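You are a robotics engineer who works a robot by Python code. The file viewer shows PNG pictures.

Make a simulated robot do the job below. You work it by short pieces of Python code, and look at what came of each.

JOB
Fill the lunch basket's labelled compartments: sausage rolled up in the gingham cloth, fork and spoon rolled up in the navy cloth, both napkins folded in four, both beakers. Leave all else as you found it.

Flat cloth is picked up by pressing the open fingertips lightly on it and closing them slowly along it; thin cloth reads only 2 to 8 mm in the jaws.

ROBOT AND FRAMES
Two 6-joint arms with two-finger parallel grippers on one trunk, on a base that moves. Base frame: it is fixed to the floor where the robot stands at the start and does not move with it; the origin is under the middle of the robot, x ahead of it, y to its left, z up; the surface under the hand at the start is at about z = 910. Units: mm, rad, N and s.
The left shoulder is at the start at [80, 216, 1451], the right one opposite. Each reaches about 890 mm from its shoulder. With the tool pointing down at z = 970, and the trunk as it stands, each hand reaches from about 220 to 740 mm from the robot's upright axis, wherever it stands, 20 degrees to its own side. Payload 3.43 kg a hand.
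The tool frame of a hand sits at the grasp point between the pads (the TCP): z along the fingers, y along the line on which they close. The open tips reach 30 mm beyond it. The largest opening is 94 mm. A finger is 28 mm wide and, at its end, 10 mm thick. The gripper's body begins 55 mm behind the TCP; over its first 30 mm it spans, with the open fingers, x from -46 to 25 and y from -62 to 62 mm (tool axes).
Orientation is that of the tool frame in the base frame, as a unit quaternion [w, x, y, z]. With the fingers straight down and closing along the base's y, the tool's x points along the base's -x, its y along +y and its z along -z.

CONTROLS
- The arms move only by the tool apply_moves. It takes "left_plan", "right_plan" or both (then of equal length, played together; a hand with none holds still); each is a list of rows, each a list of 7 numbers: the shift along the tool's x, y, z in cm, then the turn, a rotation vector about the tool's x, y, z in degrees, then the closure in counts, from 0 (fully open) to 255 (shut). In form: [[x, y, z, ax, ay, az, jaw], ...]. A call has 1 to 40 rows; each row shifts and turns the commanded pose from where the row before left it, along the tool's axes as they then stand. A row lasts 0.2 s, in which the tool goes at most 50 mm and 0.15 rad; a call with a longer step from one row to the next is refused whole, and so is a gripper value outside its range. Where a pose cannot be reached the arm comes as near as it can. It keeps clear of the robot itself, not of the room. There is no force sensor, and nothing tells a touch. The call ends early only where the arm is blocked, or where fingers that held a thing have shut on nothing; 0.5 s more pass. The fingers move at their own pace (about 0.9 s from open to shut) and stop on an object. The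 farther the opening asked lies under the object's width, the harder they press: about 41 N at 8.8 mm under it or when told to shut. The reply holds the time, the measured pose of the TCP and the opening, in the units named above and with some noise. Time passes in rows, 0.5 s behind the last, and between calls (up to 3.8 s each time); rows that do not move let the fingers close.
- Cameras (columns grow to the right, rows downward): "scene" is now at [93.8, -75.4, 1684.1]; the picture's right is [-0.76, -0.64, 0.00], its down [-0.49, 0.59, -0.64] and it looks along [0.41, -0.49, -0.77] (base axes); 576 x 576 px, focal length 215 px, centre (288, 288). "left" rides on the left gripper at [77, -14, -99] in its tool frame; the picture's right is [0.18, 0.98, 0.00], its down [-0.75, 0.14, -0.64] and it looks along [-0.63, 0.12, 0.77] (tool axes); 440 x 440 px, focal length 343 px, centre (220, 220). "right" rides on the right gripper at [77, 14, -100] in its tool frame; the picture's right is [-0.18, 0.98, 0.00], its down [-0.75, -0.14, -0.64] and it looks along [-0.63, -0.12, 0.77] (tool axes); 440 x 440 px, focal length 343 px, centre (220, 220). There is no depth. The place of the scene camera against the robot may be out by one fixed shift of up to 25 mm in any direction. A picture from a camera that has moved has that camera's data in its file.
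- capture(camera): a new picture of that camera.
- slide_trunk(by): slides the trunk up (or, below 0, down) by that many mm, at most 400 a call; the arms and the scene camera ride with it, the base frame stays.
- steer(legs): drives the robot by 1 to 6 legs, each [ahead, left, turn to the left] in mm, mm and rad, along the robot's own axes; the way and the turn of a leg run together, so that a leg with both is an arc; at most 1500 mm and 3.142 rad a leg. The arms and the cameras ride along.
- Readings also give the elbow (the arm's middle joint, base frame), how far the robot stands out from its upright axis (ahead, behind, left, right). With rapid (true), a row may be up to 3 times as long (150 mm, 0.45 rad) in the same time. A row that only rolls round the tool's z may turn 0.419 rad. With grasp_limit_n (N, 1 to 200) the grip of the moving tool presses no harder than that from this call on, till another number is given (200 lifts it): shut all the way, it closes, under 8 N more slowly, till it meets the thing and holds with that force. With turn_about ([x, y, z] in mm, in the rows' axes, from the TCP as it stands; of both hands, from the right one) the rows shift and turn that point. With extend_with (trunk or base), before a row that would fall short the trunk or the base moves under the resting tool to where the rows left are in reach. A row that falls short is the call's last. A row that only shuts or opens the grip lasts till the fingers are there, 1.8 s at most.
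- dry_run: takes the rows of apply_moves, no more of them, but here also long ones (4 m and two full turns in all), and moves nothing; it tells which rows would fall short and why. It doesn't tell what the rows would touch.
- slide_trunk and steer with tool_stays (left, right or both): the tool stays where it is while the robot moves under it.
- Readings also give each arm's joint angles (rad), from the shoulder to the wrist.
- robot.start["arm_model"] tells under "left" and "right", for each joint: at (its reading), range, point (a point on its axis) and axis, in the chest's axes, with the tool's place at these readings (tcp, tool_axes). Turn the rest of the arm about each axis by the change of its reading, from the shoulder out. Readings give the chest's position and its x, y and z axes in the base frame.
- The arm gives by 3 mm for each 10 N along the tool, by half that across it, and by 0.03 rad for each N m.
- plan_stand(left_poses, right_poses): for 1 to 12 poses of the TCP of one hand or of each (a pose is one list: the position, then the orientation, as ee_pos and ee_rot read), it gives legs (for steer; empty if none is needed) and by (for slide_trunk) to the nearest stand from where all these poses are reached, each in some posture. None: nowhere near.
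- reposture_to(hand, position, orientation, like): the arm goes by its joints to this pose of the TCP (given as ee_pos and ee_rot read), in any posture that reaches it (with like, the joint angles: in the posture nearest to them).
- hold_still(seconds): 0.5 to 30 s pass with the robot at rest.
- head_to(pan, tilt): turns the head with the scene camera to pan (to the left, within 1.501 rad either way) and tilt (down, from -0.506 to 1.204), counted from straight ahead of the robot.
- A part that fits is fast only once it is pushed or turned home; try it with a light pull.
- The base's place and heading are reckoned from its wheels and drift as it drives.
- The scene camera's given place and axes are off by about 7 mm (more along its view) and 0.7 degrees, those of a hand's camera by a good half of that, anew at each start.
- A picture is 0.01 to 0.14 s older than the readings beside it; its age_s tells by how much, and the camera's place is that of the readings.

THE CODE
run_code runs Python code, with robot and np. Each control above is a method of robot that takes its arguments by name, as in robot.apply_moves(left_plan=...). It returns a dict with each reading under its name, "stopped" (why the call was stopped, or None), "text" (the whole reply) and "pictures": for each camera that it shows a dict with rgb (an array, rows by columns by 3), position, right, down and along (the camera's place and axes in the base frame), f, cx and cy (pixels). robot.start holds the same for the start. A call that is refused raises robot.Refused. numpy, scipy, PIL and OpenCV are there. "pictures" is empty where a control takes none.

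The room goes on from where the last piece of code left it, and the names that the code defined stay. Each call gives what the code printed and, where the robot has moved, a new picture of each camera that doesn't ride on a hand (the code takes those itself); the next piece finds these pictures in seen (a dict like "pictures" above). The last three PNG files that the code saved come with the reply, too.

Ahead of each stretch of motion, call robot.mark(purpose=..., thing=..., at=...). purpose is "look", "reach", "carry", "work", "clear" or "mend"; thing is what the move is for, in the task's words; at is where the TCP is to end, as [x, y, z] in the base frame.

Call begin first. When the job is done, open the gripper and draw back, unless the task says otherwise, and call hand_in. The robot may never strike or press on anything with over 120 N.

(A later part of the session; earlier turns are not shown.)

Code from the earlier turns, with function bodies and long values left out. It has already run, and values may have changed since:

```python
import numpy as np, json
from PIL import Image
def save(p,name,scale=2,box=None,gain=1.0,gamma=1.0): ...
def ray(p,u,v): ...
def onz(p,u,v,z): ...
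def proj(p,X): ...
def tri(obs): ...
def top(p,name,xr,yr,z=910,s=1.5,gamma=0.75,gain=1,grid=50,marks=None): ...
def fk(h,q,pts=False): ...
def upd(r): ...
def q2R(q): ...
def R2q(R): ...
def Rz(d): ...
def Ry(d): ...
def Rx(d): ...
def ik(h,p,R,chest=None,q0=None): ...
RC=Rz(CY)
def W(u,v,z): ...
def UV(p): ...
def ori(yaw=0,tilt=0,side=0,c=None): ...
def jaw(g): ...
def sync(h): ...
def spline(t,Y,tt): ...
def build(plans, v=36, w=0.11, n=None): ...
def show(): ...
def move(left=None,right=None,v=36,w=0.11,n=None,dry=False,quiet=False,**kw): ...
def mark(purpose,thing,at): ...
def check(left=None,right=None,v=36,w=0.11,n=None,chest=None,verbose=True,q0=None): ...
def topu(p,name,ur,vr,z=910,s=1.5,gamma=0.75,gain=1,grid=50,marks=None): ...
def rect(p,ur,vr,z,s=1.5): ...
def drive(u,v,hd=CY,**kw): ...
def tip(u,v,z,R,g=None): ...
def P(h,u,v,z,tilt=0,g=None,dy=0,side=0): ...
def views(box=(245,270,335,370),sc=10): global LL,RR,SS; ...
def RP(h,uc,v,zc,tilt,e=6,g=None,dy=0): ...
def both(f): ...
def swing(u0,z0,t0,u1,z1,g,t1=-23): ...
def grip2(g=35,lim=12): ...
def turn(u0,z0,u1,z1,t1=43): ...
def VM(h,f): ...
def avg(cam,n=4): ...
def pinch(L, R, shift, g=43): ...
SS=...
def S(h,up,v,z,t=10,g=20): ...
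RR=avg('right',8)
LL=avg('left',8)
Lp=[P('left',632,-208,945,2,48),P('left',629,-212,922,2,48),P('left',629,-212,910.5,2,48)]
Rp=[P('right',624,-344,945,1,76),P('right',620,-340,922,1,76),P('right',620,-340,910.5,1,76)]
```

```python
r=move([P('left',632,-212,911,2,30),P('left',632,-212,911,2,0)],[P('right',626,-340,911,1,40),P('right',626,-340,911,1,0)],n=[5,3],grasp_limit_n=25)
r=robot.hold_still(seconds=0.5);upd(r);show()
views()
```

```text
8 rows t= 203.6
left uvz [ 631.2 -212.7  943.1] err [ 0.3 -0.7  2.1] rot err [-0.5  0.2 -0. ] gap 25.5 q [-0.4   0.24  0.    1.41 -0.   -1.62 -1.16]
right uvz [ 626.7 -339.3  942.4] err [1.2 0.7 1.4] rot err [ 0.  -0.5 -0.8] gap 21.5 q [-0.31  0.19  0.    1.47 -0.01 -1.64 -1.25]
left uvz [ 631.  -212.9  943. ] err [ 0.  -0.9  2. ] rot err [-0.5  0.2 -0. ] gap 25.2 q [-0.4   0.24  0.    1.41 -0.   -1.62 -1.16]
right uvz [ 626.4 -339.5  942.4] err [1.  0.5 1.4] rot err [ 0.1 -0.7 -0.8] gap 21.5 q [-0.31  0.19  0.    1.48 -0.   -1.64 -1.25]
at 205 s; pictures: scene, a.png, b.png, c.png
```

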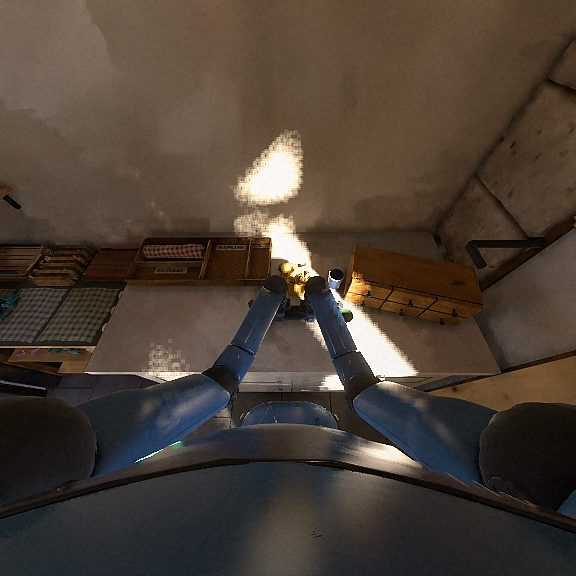

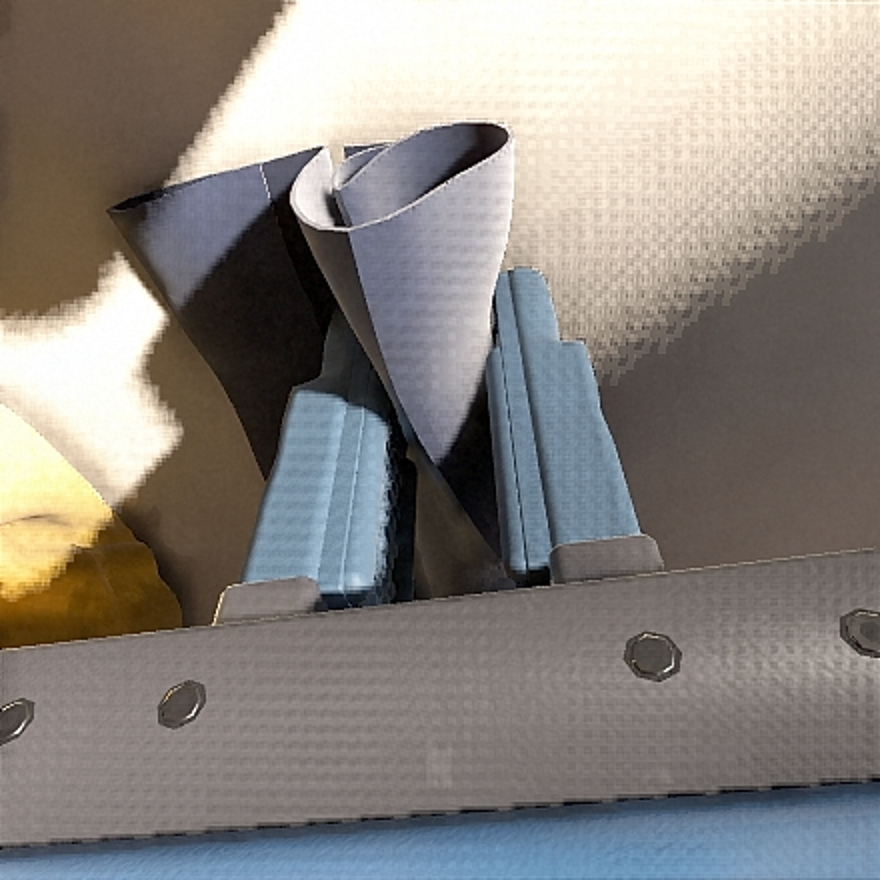

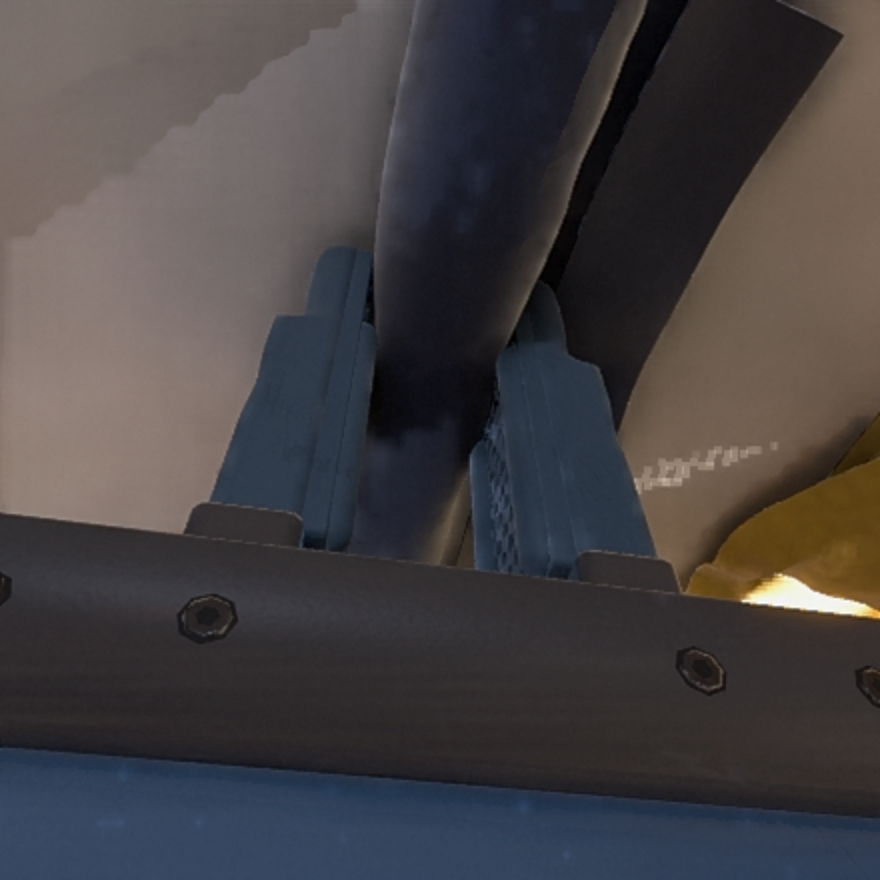

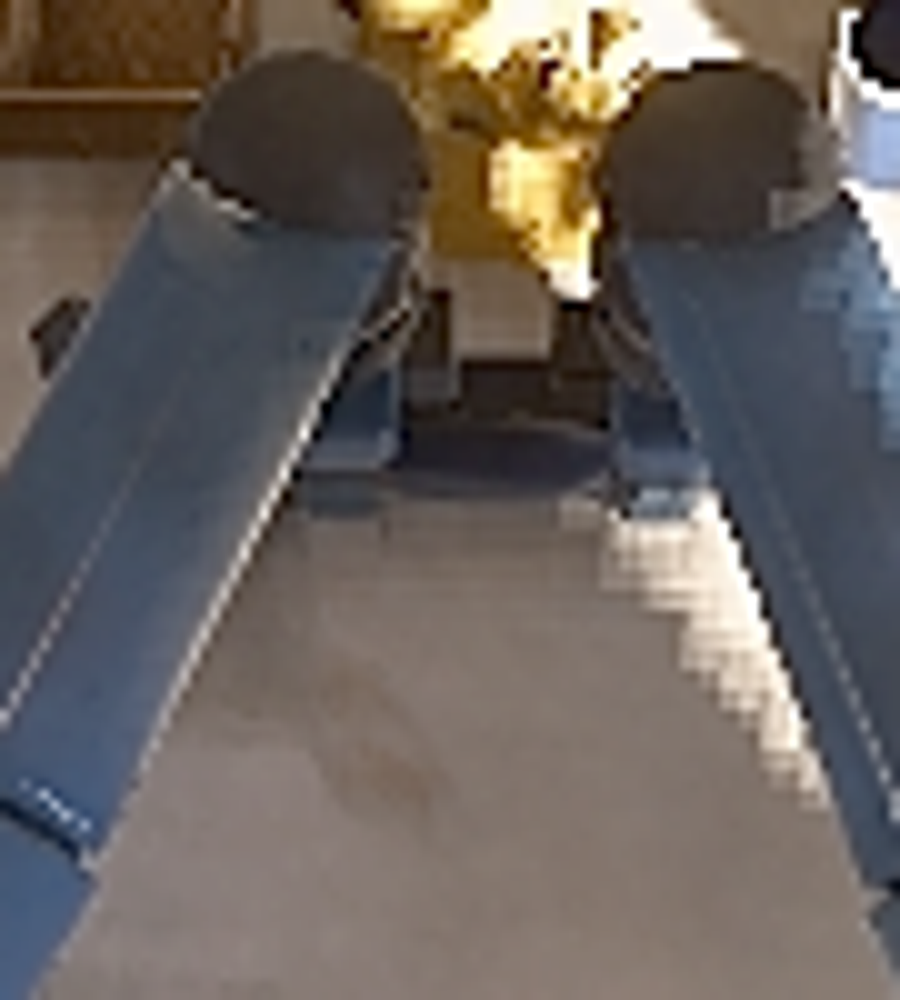

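```python
RR=avg('right',6);save(RR,'d.png',9,box=(130,45,270,145),gamma=.6)
VN={'left':-212,'right':-340}
def NP(h,uc,zc,tilt,g=None,e=9): return RP(h,uc,VN[h],zc,tilt,e,g)
r=move([P('left',632,-212,928,2)],[P('right',628,-340,927.4,2)],v=6)
views()
Image.open('d.png').save('c.png')
```

```text
3 rows t= 208.5
left uvz [ 630.4 -212.8  956.5] err [-0.6 -0.8 -1.5] rot err [-0.   0.2 -0.3] gap 23.3 q [-0.4   0.24  0.    1.46 -0.01 -1.66 -1.16]
right uvz [ 627.7 -339.4  957.2] err [ 0.8  0.6 -0.2] rot err [ 0.  -0.4 -0.6] gap 19.2 q [-0.31  0.18  0.    1.53 -0.01 -1.68 -1.25]
at 209 s; pictures: scene, a.png, b.png, c.png
```

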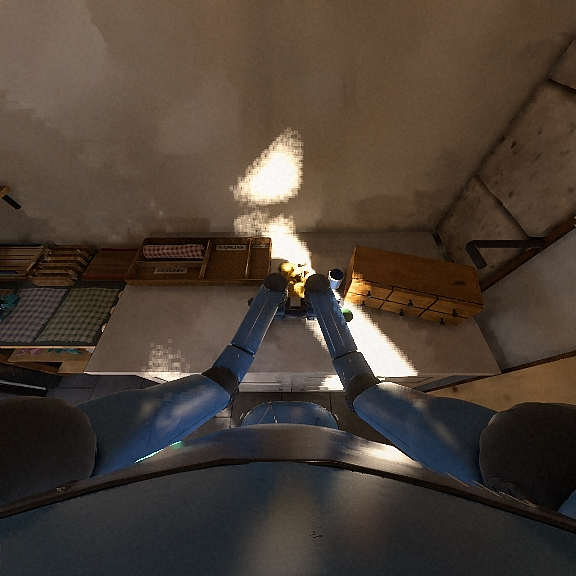

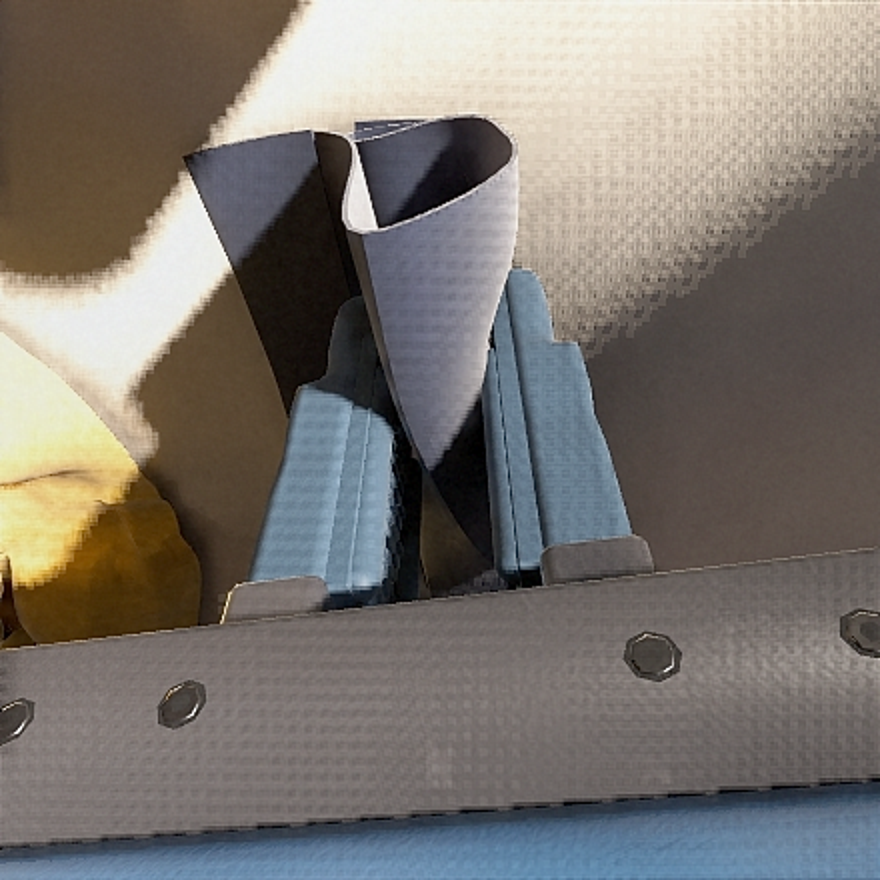

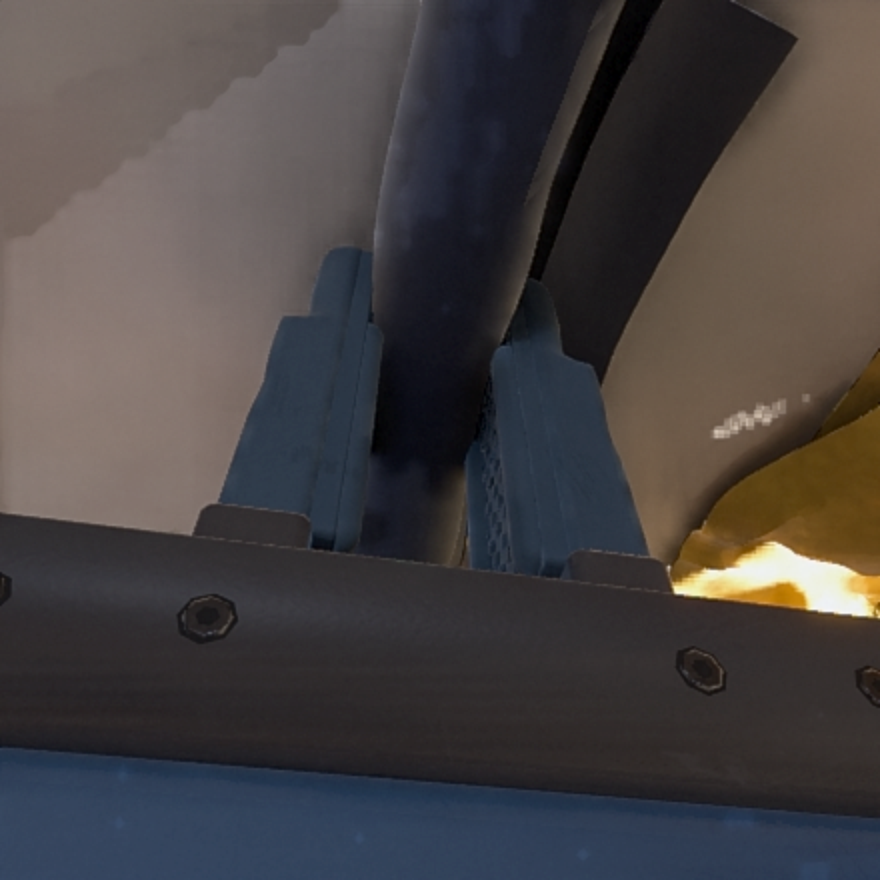

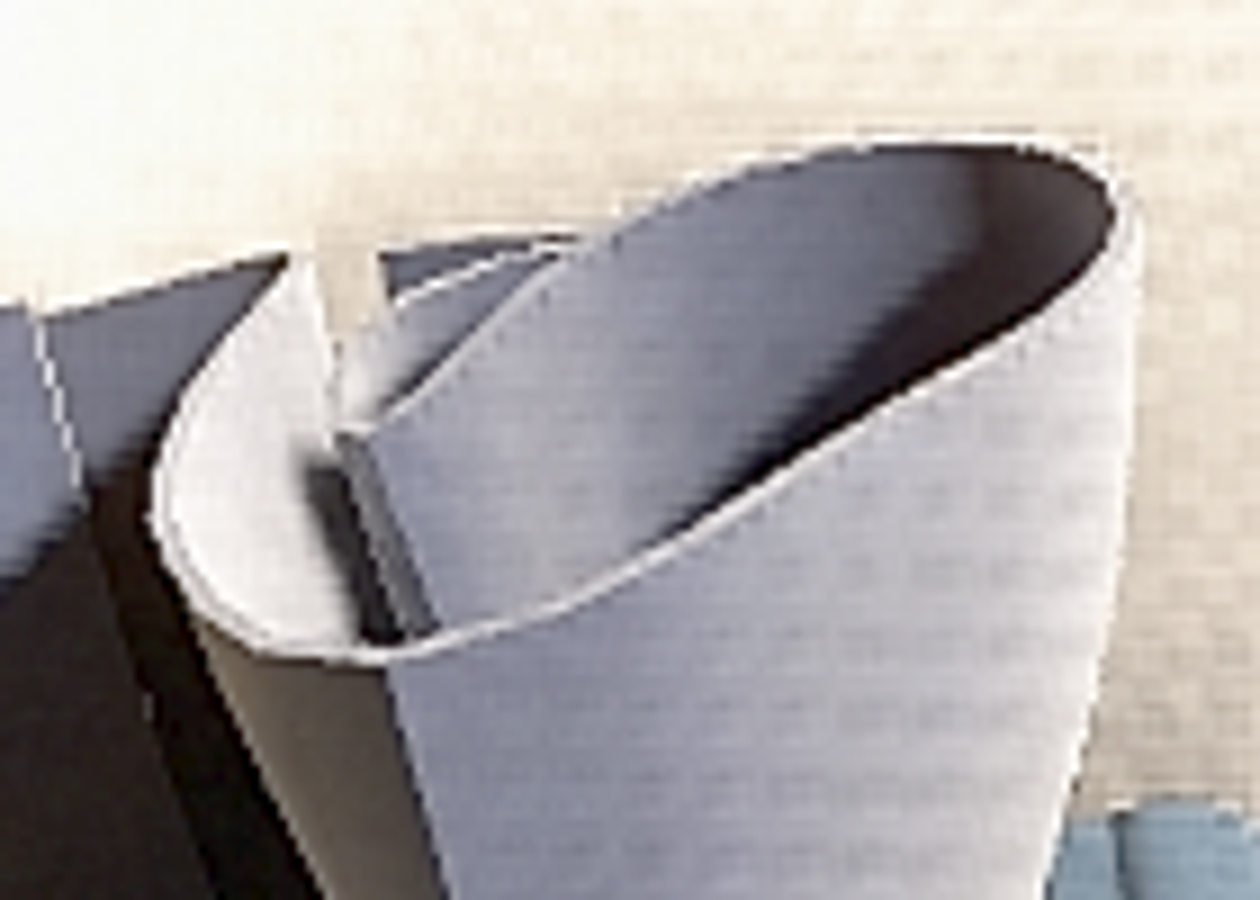

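```python
for zc in(950,965,980,1000,1020):
    o=[]
    for u in(620,640,660,680,700):
        best=None
        for t in range(-40,20,2):
            p,R,_=NP('left',u,zc,t,e=12);q,e,el=ik('left',p,R)
            if e<0.5 and q[5]>-1.99 and q[3]>0.3: best=t;break
        o.append(f'{u}:{best}')
    print(zc,o)
```

```text
950 ['620:-38', '640:-34', '660:-30', '680:-26', '700:-20']
965 ['620:-40', '640:-36', '660:-32', '680:-28', '700:-22']
980 ['620:-16', '640:-38', '660:-34', '680:-30', '700:-24']
1000 ['620:-8', '640:-12', '660:-36', '680:-32', '700:-28']
1020 ['620:-4', '640:-6', '660:-8', '680:-34', '700:-30']
at 209 s; pictures: none, as the robot has not moved
```

```python
def NP(h,uc,zc,tilt,g=None,e=11): return RP(h,uc,VN[h],zc,tilt,e,g)
Lp,Rp=both(lambda h:[NP(h,640,975,12),NP(h,664,1002,62)])
if check(Lp,Rp): r=move(Lp,Rp,v=14,w=0.1)
views(box=(255,280,335,350),sc=12)
```

```text
left 10 rows; bad [] [] qmin [-0.61 -0.14  0.    1.46 -0.82 -1.67 -1.16] qmax [-0.4   0.24  0.    1.8  -0.01 -0.78 -0.6 ] maxstep 0.14 elbow zmin 1139
right 10 rows; bad [] [] qmin [-0.48 -0.21  0.    1.53 -0.7  -1.68 -1.27] qmax [-0.31  0.18  0.    1.86 -0.01 -0.67 -0.75] maxstep 0.15 elbow zmin 1139
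12 rows t= 211.5
left uvz [ 648.  -212.3 1010.1] err [ 0.8 -0.3 -0.8] rot err [-0.1  0.3 -0.3] gap 22.9 q [-0.61 -0.14  0.    1.73 -0.8  -0.78 -0.61]
right uvz [ 646.8 -338.9 1010.8] err [-0.5  1.1 -0.1] rot err [ 0.1 -0.5 -0.1] gap 18.1 q [-0.48 -0.21  0.    1.78 -0.72 -0.67 -0.74]
at 212 s; pictures: scene, a.png, b.png, c.png
```

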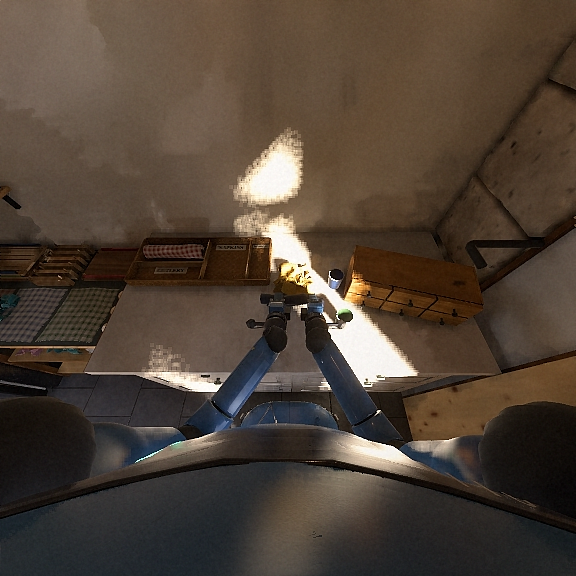

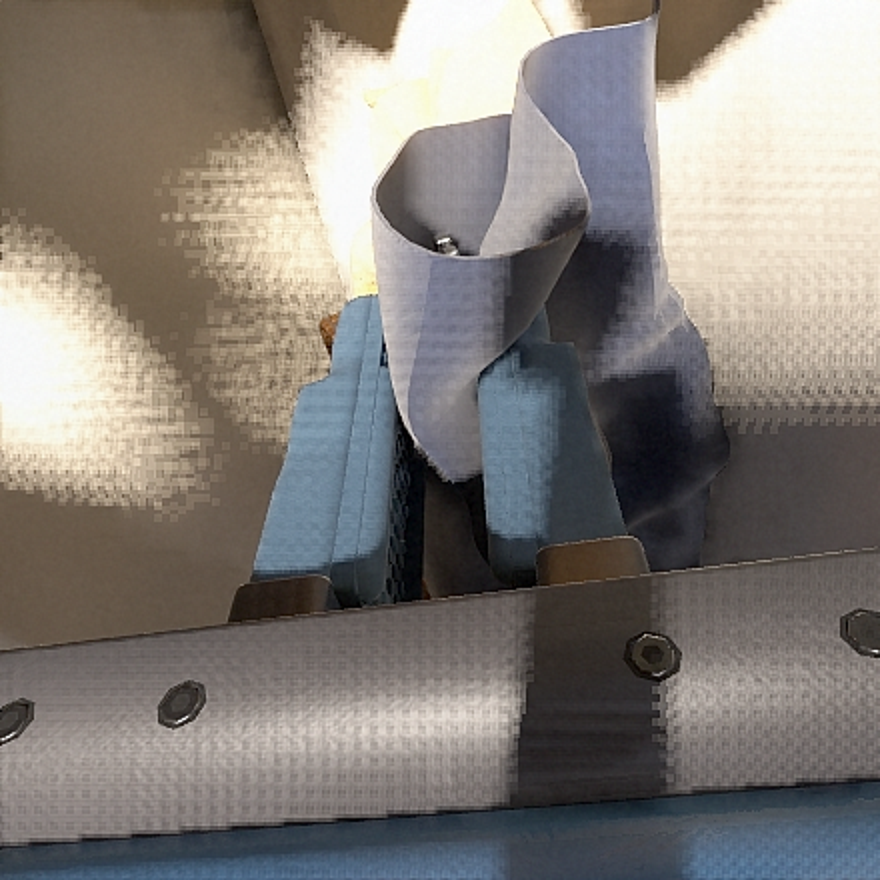

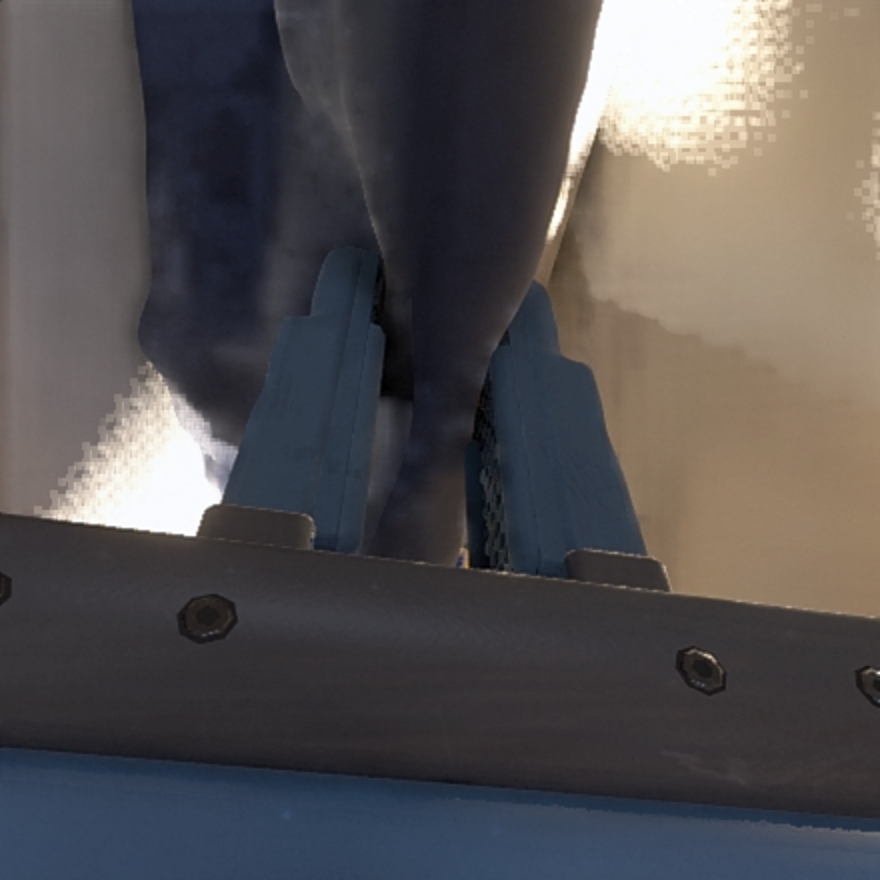

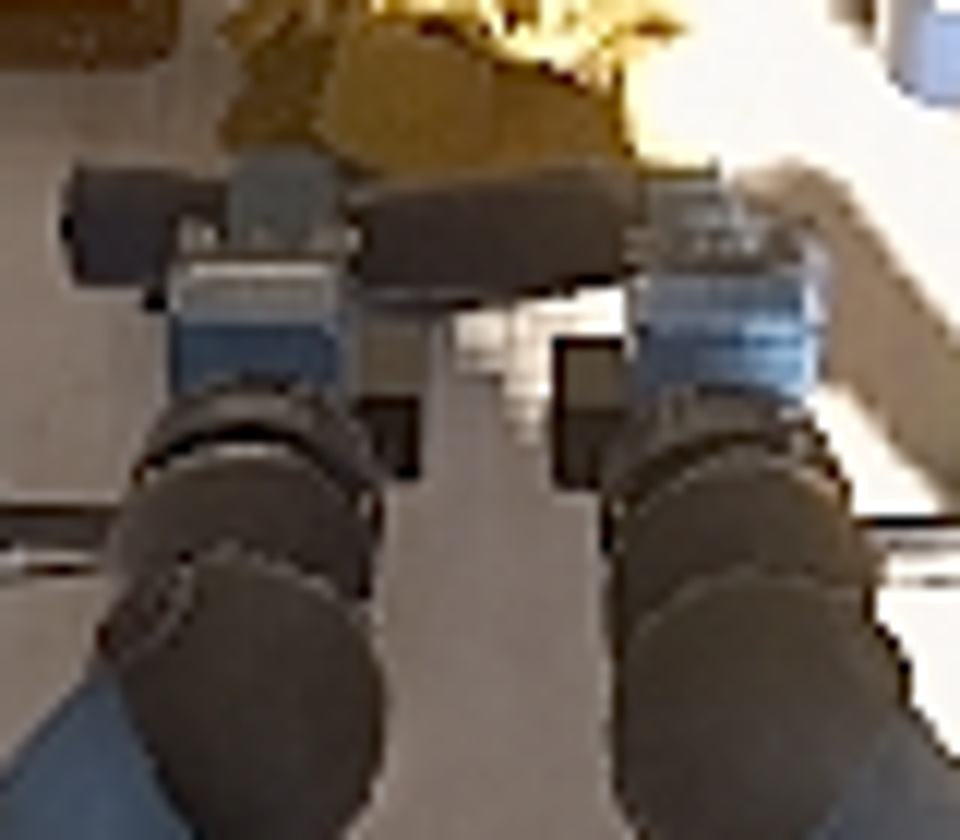

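```python
mark("mend","navy roll",W(545,-340,950))
Lp,Rp=both(lambda h:[NP(h,650,992,60),NP(h,615,968,57),NP(h,578,947,52),NP(h,553,938,48)])
if check(Lp,Rp): r=move(Lp,Rp,v=12)
views(box=(255,290,335,360),sc=12)
```

```text
left 6 rows; bad [] [] qmin [-0.8  -0.3   0.    1.73 -0.82 -0.98 -0.6 ] qmax [-0.61 -0.14  0.    1.8  -0.7  -0.78 -0.51] maxstep 0.07 elbow zmin 1139
right 6 rows; bad [] [] qmin [-0.65 -0.38  0.    1.79 -0.71 -0.86 -0.76] qmax [-0.48 -0.21  0.    1.86 -0.63 -0.67 -0.66] maxstep 0.07 elbow zmin 1141
13 rows t= 215.9
left uvz [ 539.9 -212.9  951.2] err [ 1.  -0.9  0.5] rot err [ 0.1  0.1 -0. ] gap 18.1 q [-0.8  -0.3   0.    1.8  -0.7  -0.99 -0.52]
right uvz [ 538.4 -339.9  950. ] err [-0.4  0.1 -0.7] rot err [-0.2 -0.   0.1] gap 13.3 q [-0.65 -0.38  0.    1.86 -0.63 -0.86 -0.66]
at 216 s; pictures: scene, a.png, b.png, c.png
```

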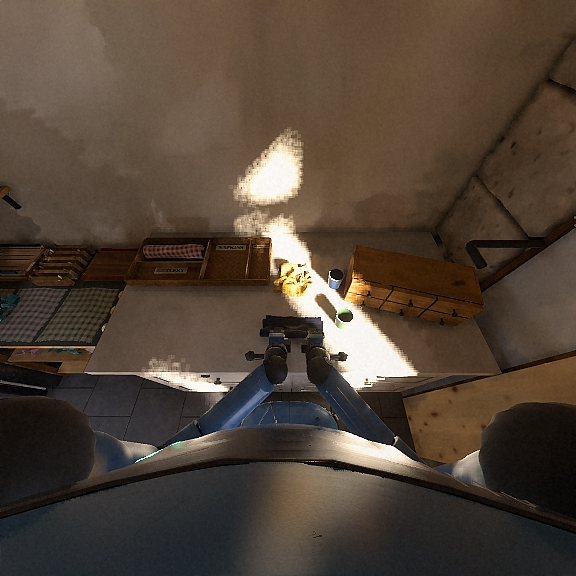

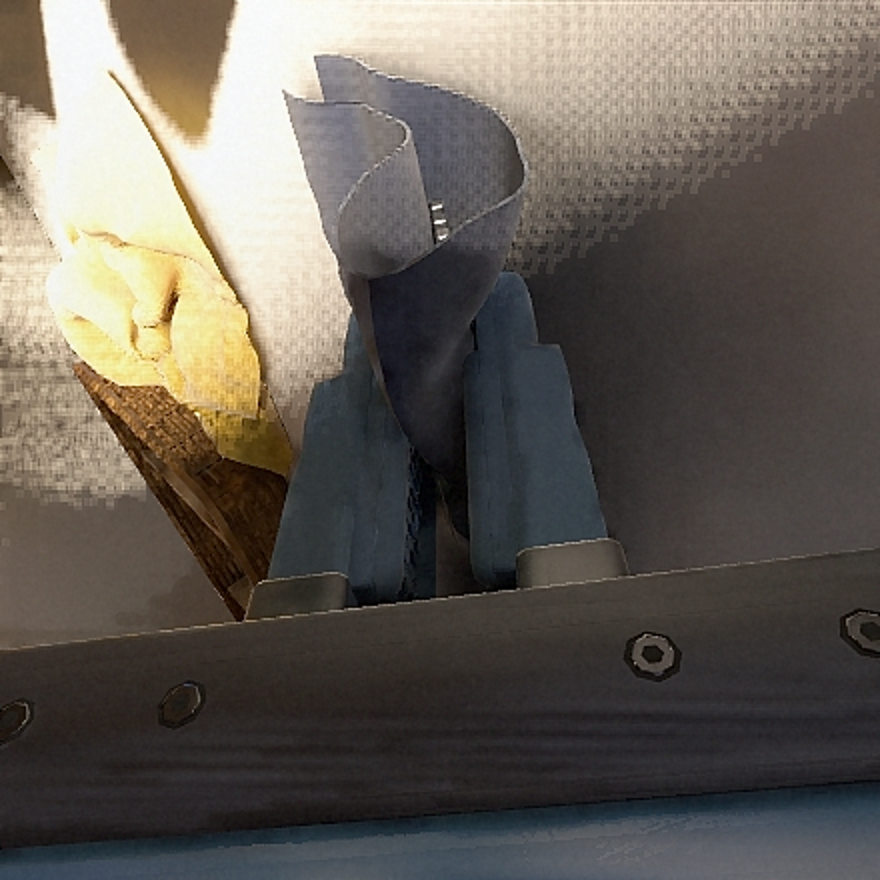

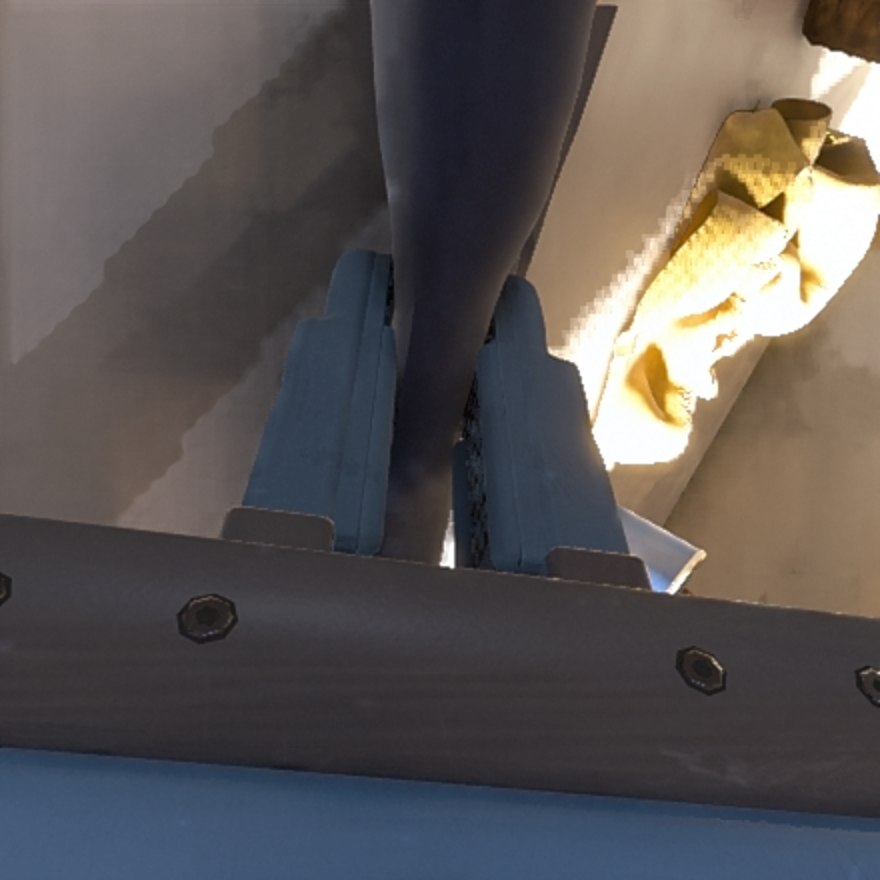

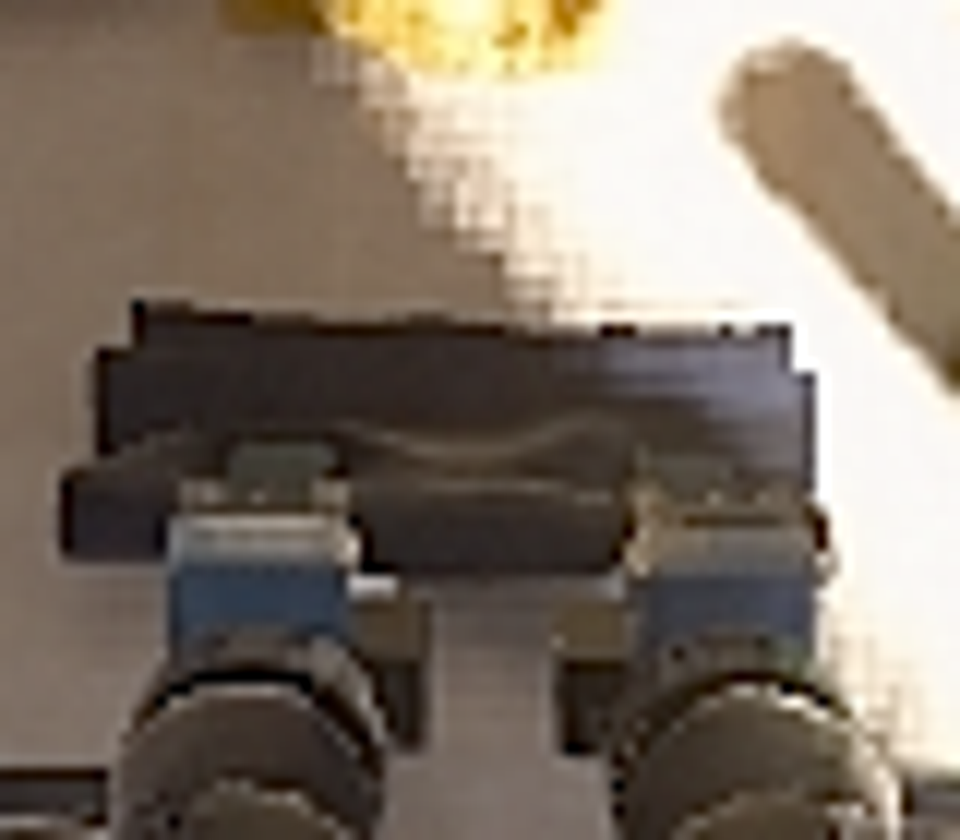

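```python
show()
import inspect
```

```text
left uvz [ 539.9 -212.9  951.2] err [ 1.  -0.9  0.5] rot err [ 0.1  0.1 -0. ] gap 18.1 q [-0.8  -0.3   0.    1.8  -0.7  -0.99 -0.52]
right uvz [ 538.4 -339.9  950. ] err [-0.4  0.1 -0.7] rot err [-0.2 -0.   0.1] gap 13.3 q [-0.65 -0.38  0.    1.86 -0.63 -0.86 -0.66]
at 216 s; pictures: none, as the robot has not moved
```

```python
views(box=(230,250,350,390),sc=8)
```

```text
at 216 s; pictures: a.png, b.png, c.png
```

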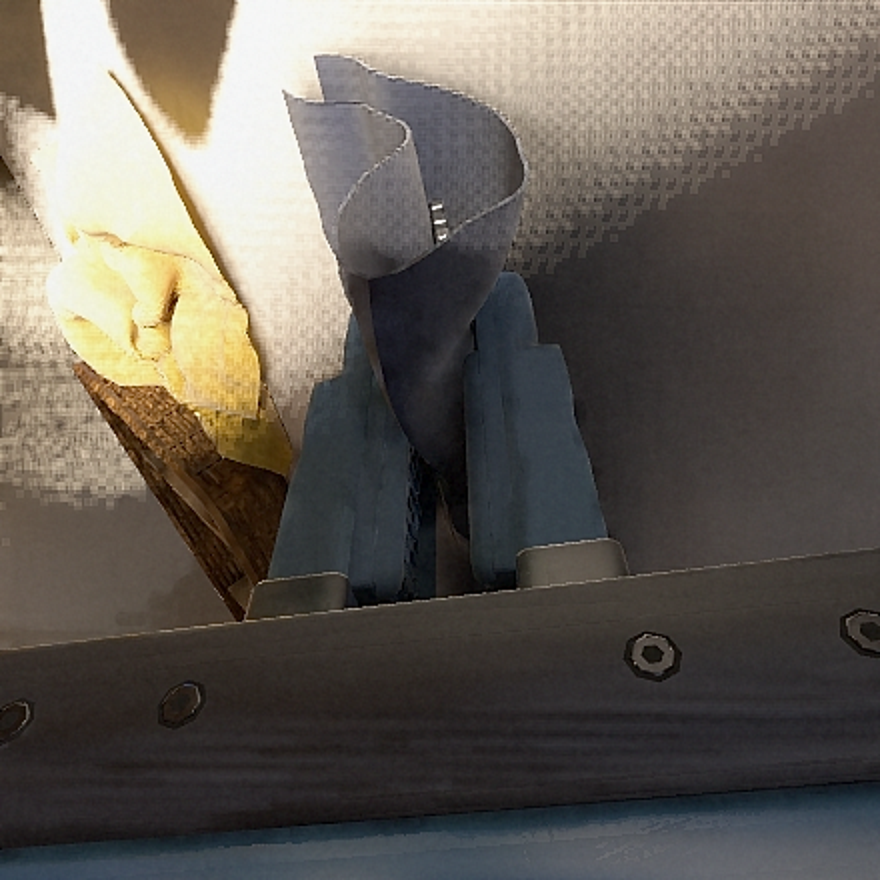

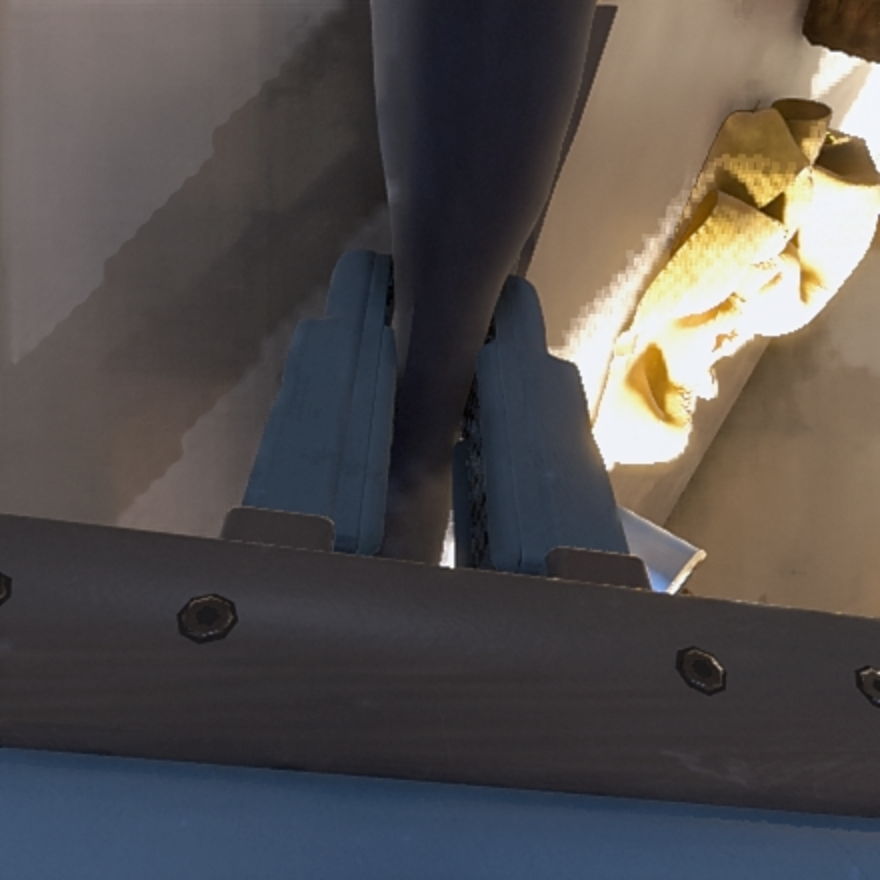

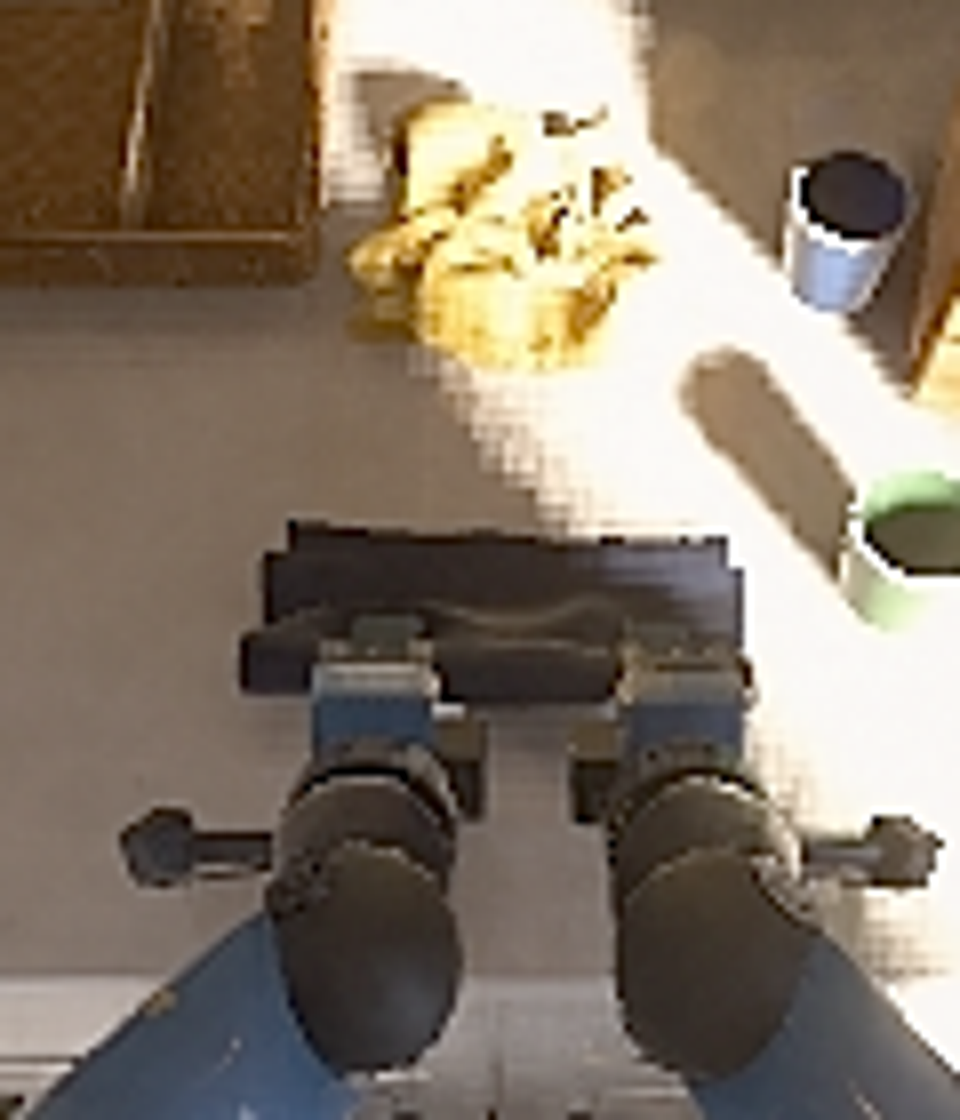

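```python
def onv(p,px,py,v):
    o=np.array(p['position']);d=np.array(p['along'])+(px-p['cx'])/p['f']*np.array(p['right'])+(py-p['cy'])/p['f']*np.array(p['down'])
    o=RC.T@o;d=RC.T@d
    t=(v-o[1])/d[1];return o+t*d
pts=[(318,57),(350,58),(375,72),(420,83),(470,97),(505,120),(524,160),(522,190),(505,205),(470,225),(440,247),(410,270),(375,277),(345,262),(338,225),(350,195),(385,165),(408,143),(402,122),(365,104),(325,101),(295,99),(285,91)]
for v in(-385,-392,-400):
    Q=np.array([onv(RR,x/2,y/2,v) for x,y in pts]);print(v,np.linalg.norm(np.diff(Q,axis=0),axis=1).sum());print(np.round(Q[:,[0,2]]).tolist())
print(RC.T@np.array(RR['position']))
save(RR,'a.png',4,box=(120,10,290,250),gamma=.7)
topu(SS,'c.png',(480,700),(-440,-100),z=912,s=3)
```

```text
-385 286.25208443371366
[[643.0, 894.0], [628.0, 893.0], [605.0, 903.0], [583.0, 908.0], [562.0, 913.0], [544.0, 922.0], [527.0, 935.0], [520.0, 943.0], [519.0, 948.0], [519.0, 954.0], [518.0, 960.0], [516.0, 966.0], [519.0, 969.0], [526.0, 969.0], [536.0, 962.0], [544.0, 955.0], [549.0, 944.0], [553.0, 936.0], [564.0, 928.0], [584.0, 922.0], [598.0, 923.0], [609.0, 923.0], [620.0, 919.0]]
-392 227.98801916210806
[[605.0, 917.0], [593.0, 917.0], [575.0, 924.0], [557.0, 928.0], [540.0, 932.0], [526.0, 939.0], [513.0, 950.0], [507.0, 957.0], [506.0, 960.0], [506.0, 965.0], [505.0, 970.0], [504.0, 975.0], [506.0, 977.0], [511.0, 977.0], [520.0, 972.0], [526.0, 966.0], [530.0, 957.0], [533.0, 950.0], [542.0, 944.0], [558.0, 939.0], [569.0, 940.0], [578.0, 941.0], [586.0, 937.0]]
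-400 161.4005159945588
[[562.0, 943.0], [553.0, 943.0], [540.0, 948.0], [527.0, 951.0], [515.0, 954.0], [505.0, 959.0], [496.0, 967.0], [492.0, 971.0], [491.0, 974.0], [491.0, 978.0], [491.0, 981.0], [490.0, 984.0], [491.0, 986.0], [495.0, 986.0], [501.0, 982.0], [505.0, 978.0], [508.0, 972.0], [511.0, 967.0], [517.0, 963.0], [528.0, 959.0], [536.0, 960.0], [542.0, 960.0], [548.0, 958.0]]
[ 455.7377958  -419.39108791 1007.74812946]
at 216 s; pictures: a.png, c.png
```

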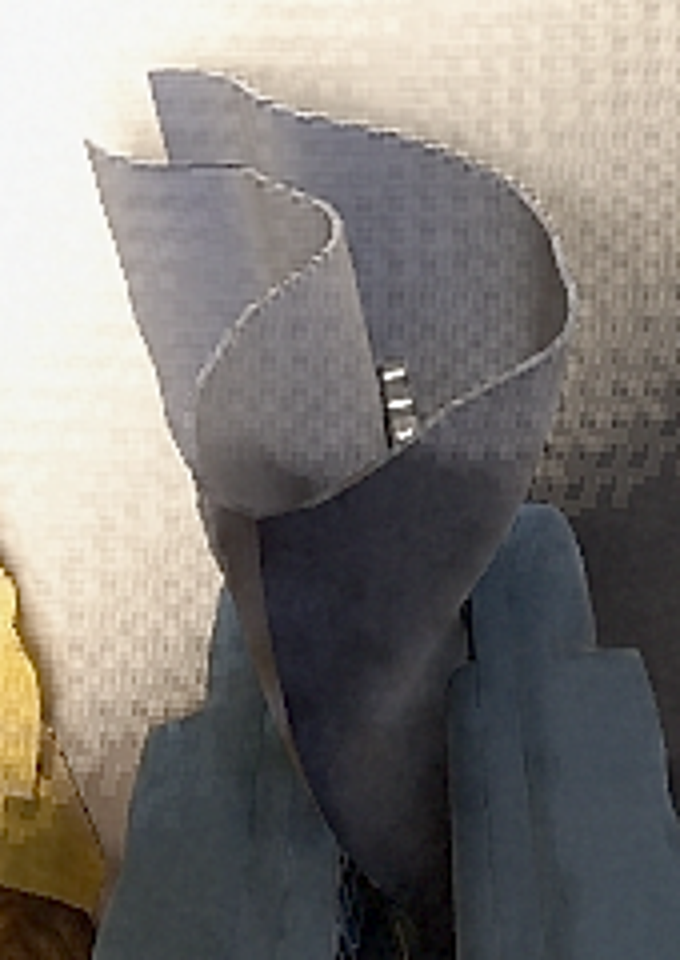

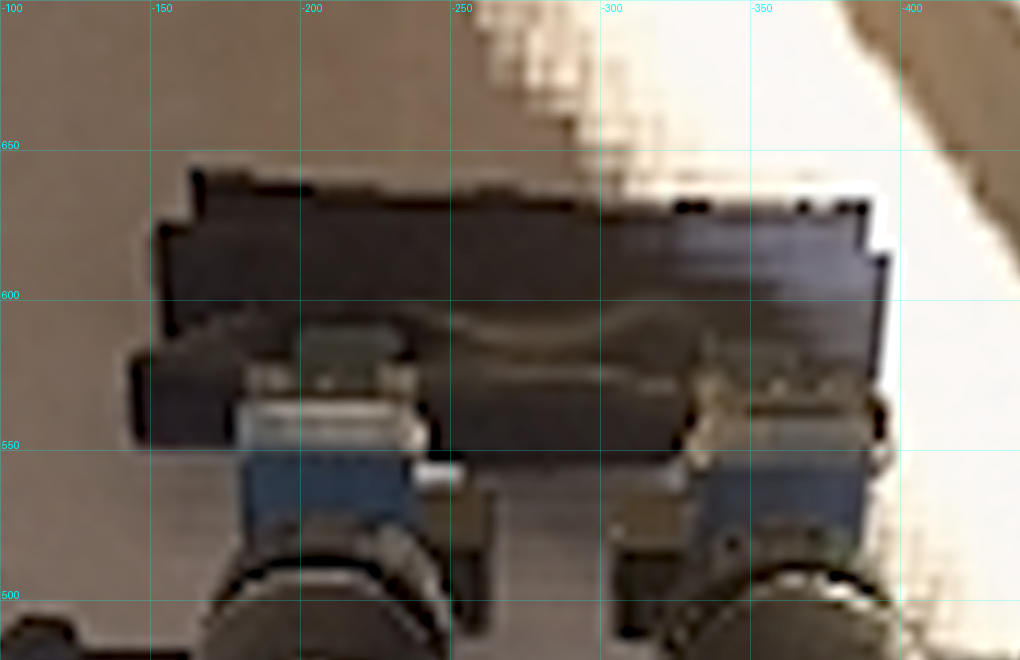

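```python
print(onv(RR,218,110,-366))
mark('clear','navy cloth with fork and spoon',W(490,-276,1000))
t=np.radians(48);nn=np.array([np.cos(t),np.sin(t)]);ax=np.array([np.sin(t),-np.cos(t)])
c0=np.array([553,938.]);c1=c0+np.array([-3,-3]);c2=c1+8*nn;c3=c2-62*ax+np.array([0,0])
Lp,Rp=both(lambda h:[NP(h,*c1,48),NP(h,*c2,48,33),NP(h,*c3,44,36)])
print(check(Lp,Rp,verbose=False))
r=move(Lp,Rp,n=[1,4,5])
views(box=(230,270,350,390),sc=8)
topu(SS,'c.png',(450,700),(-440,-100),z=912,s=3)
```

```text
[ 561.82504718 -366.          926.28703347]
True
10 rows t= 218.3
left uvz [ 496.3 -212.8  997. ] err [ 0.3 -0.8  0.9] rot err [-0.1  0.1  0. ] gap 36.3 q [-0.91 -0.37  0.    2.04 -0.63 -1.21 -0.56]
right uvz [ 495.8 -339.5  996. ] err [-0.3  0.5 -0.1] rot err [-0.2 -0.3  0.2] gap 36.6 q [-0.76 -0.47  0.    2.1  -0.57 -1.08 -0.69]
at 218 s; pictures: scene, a.png, b.png, c.png
```

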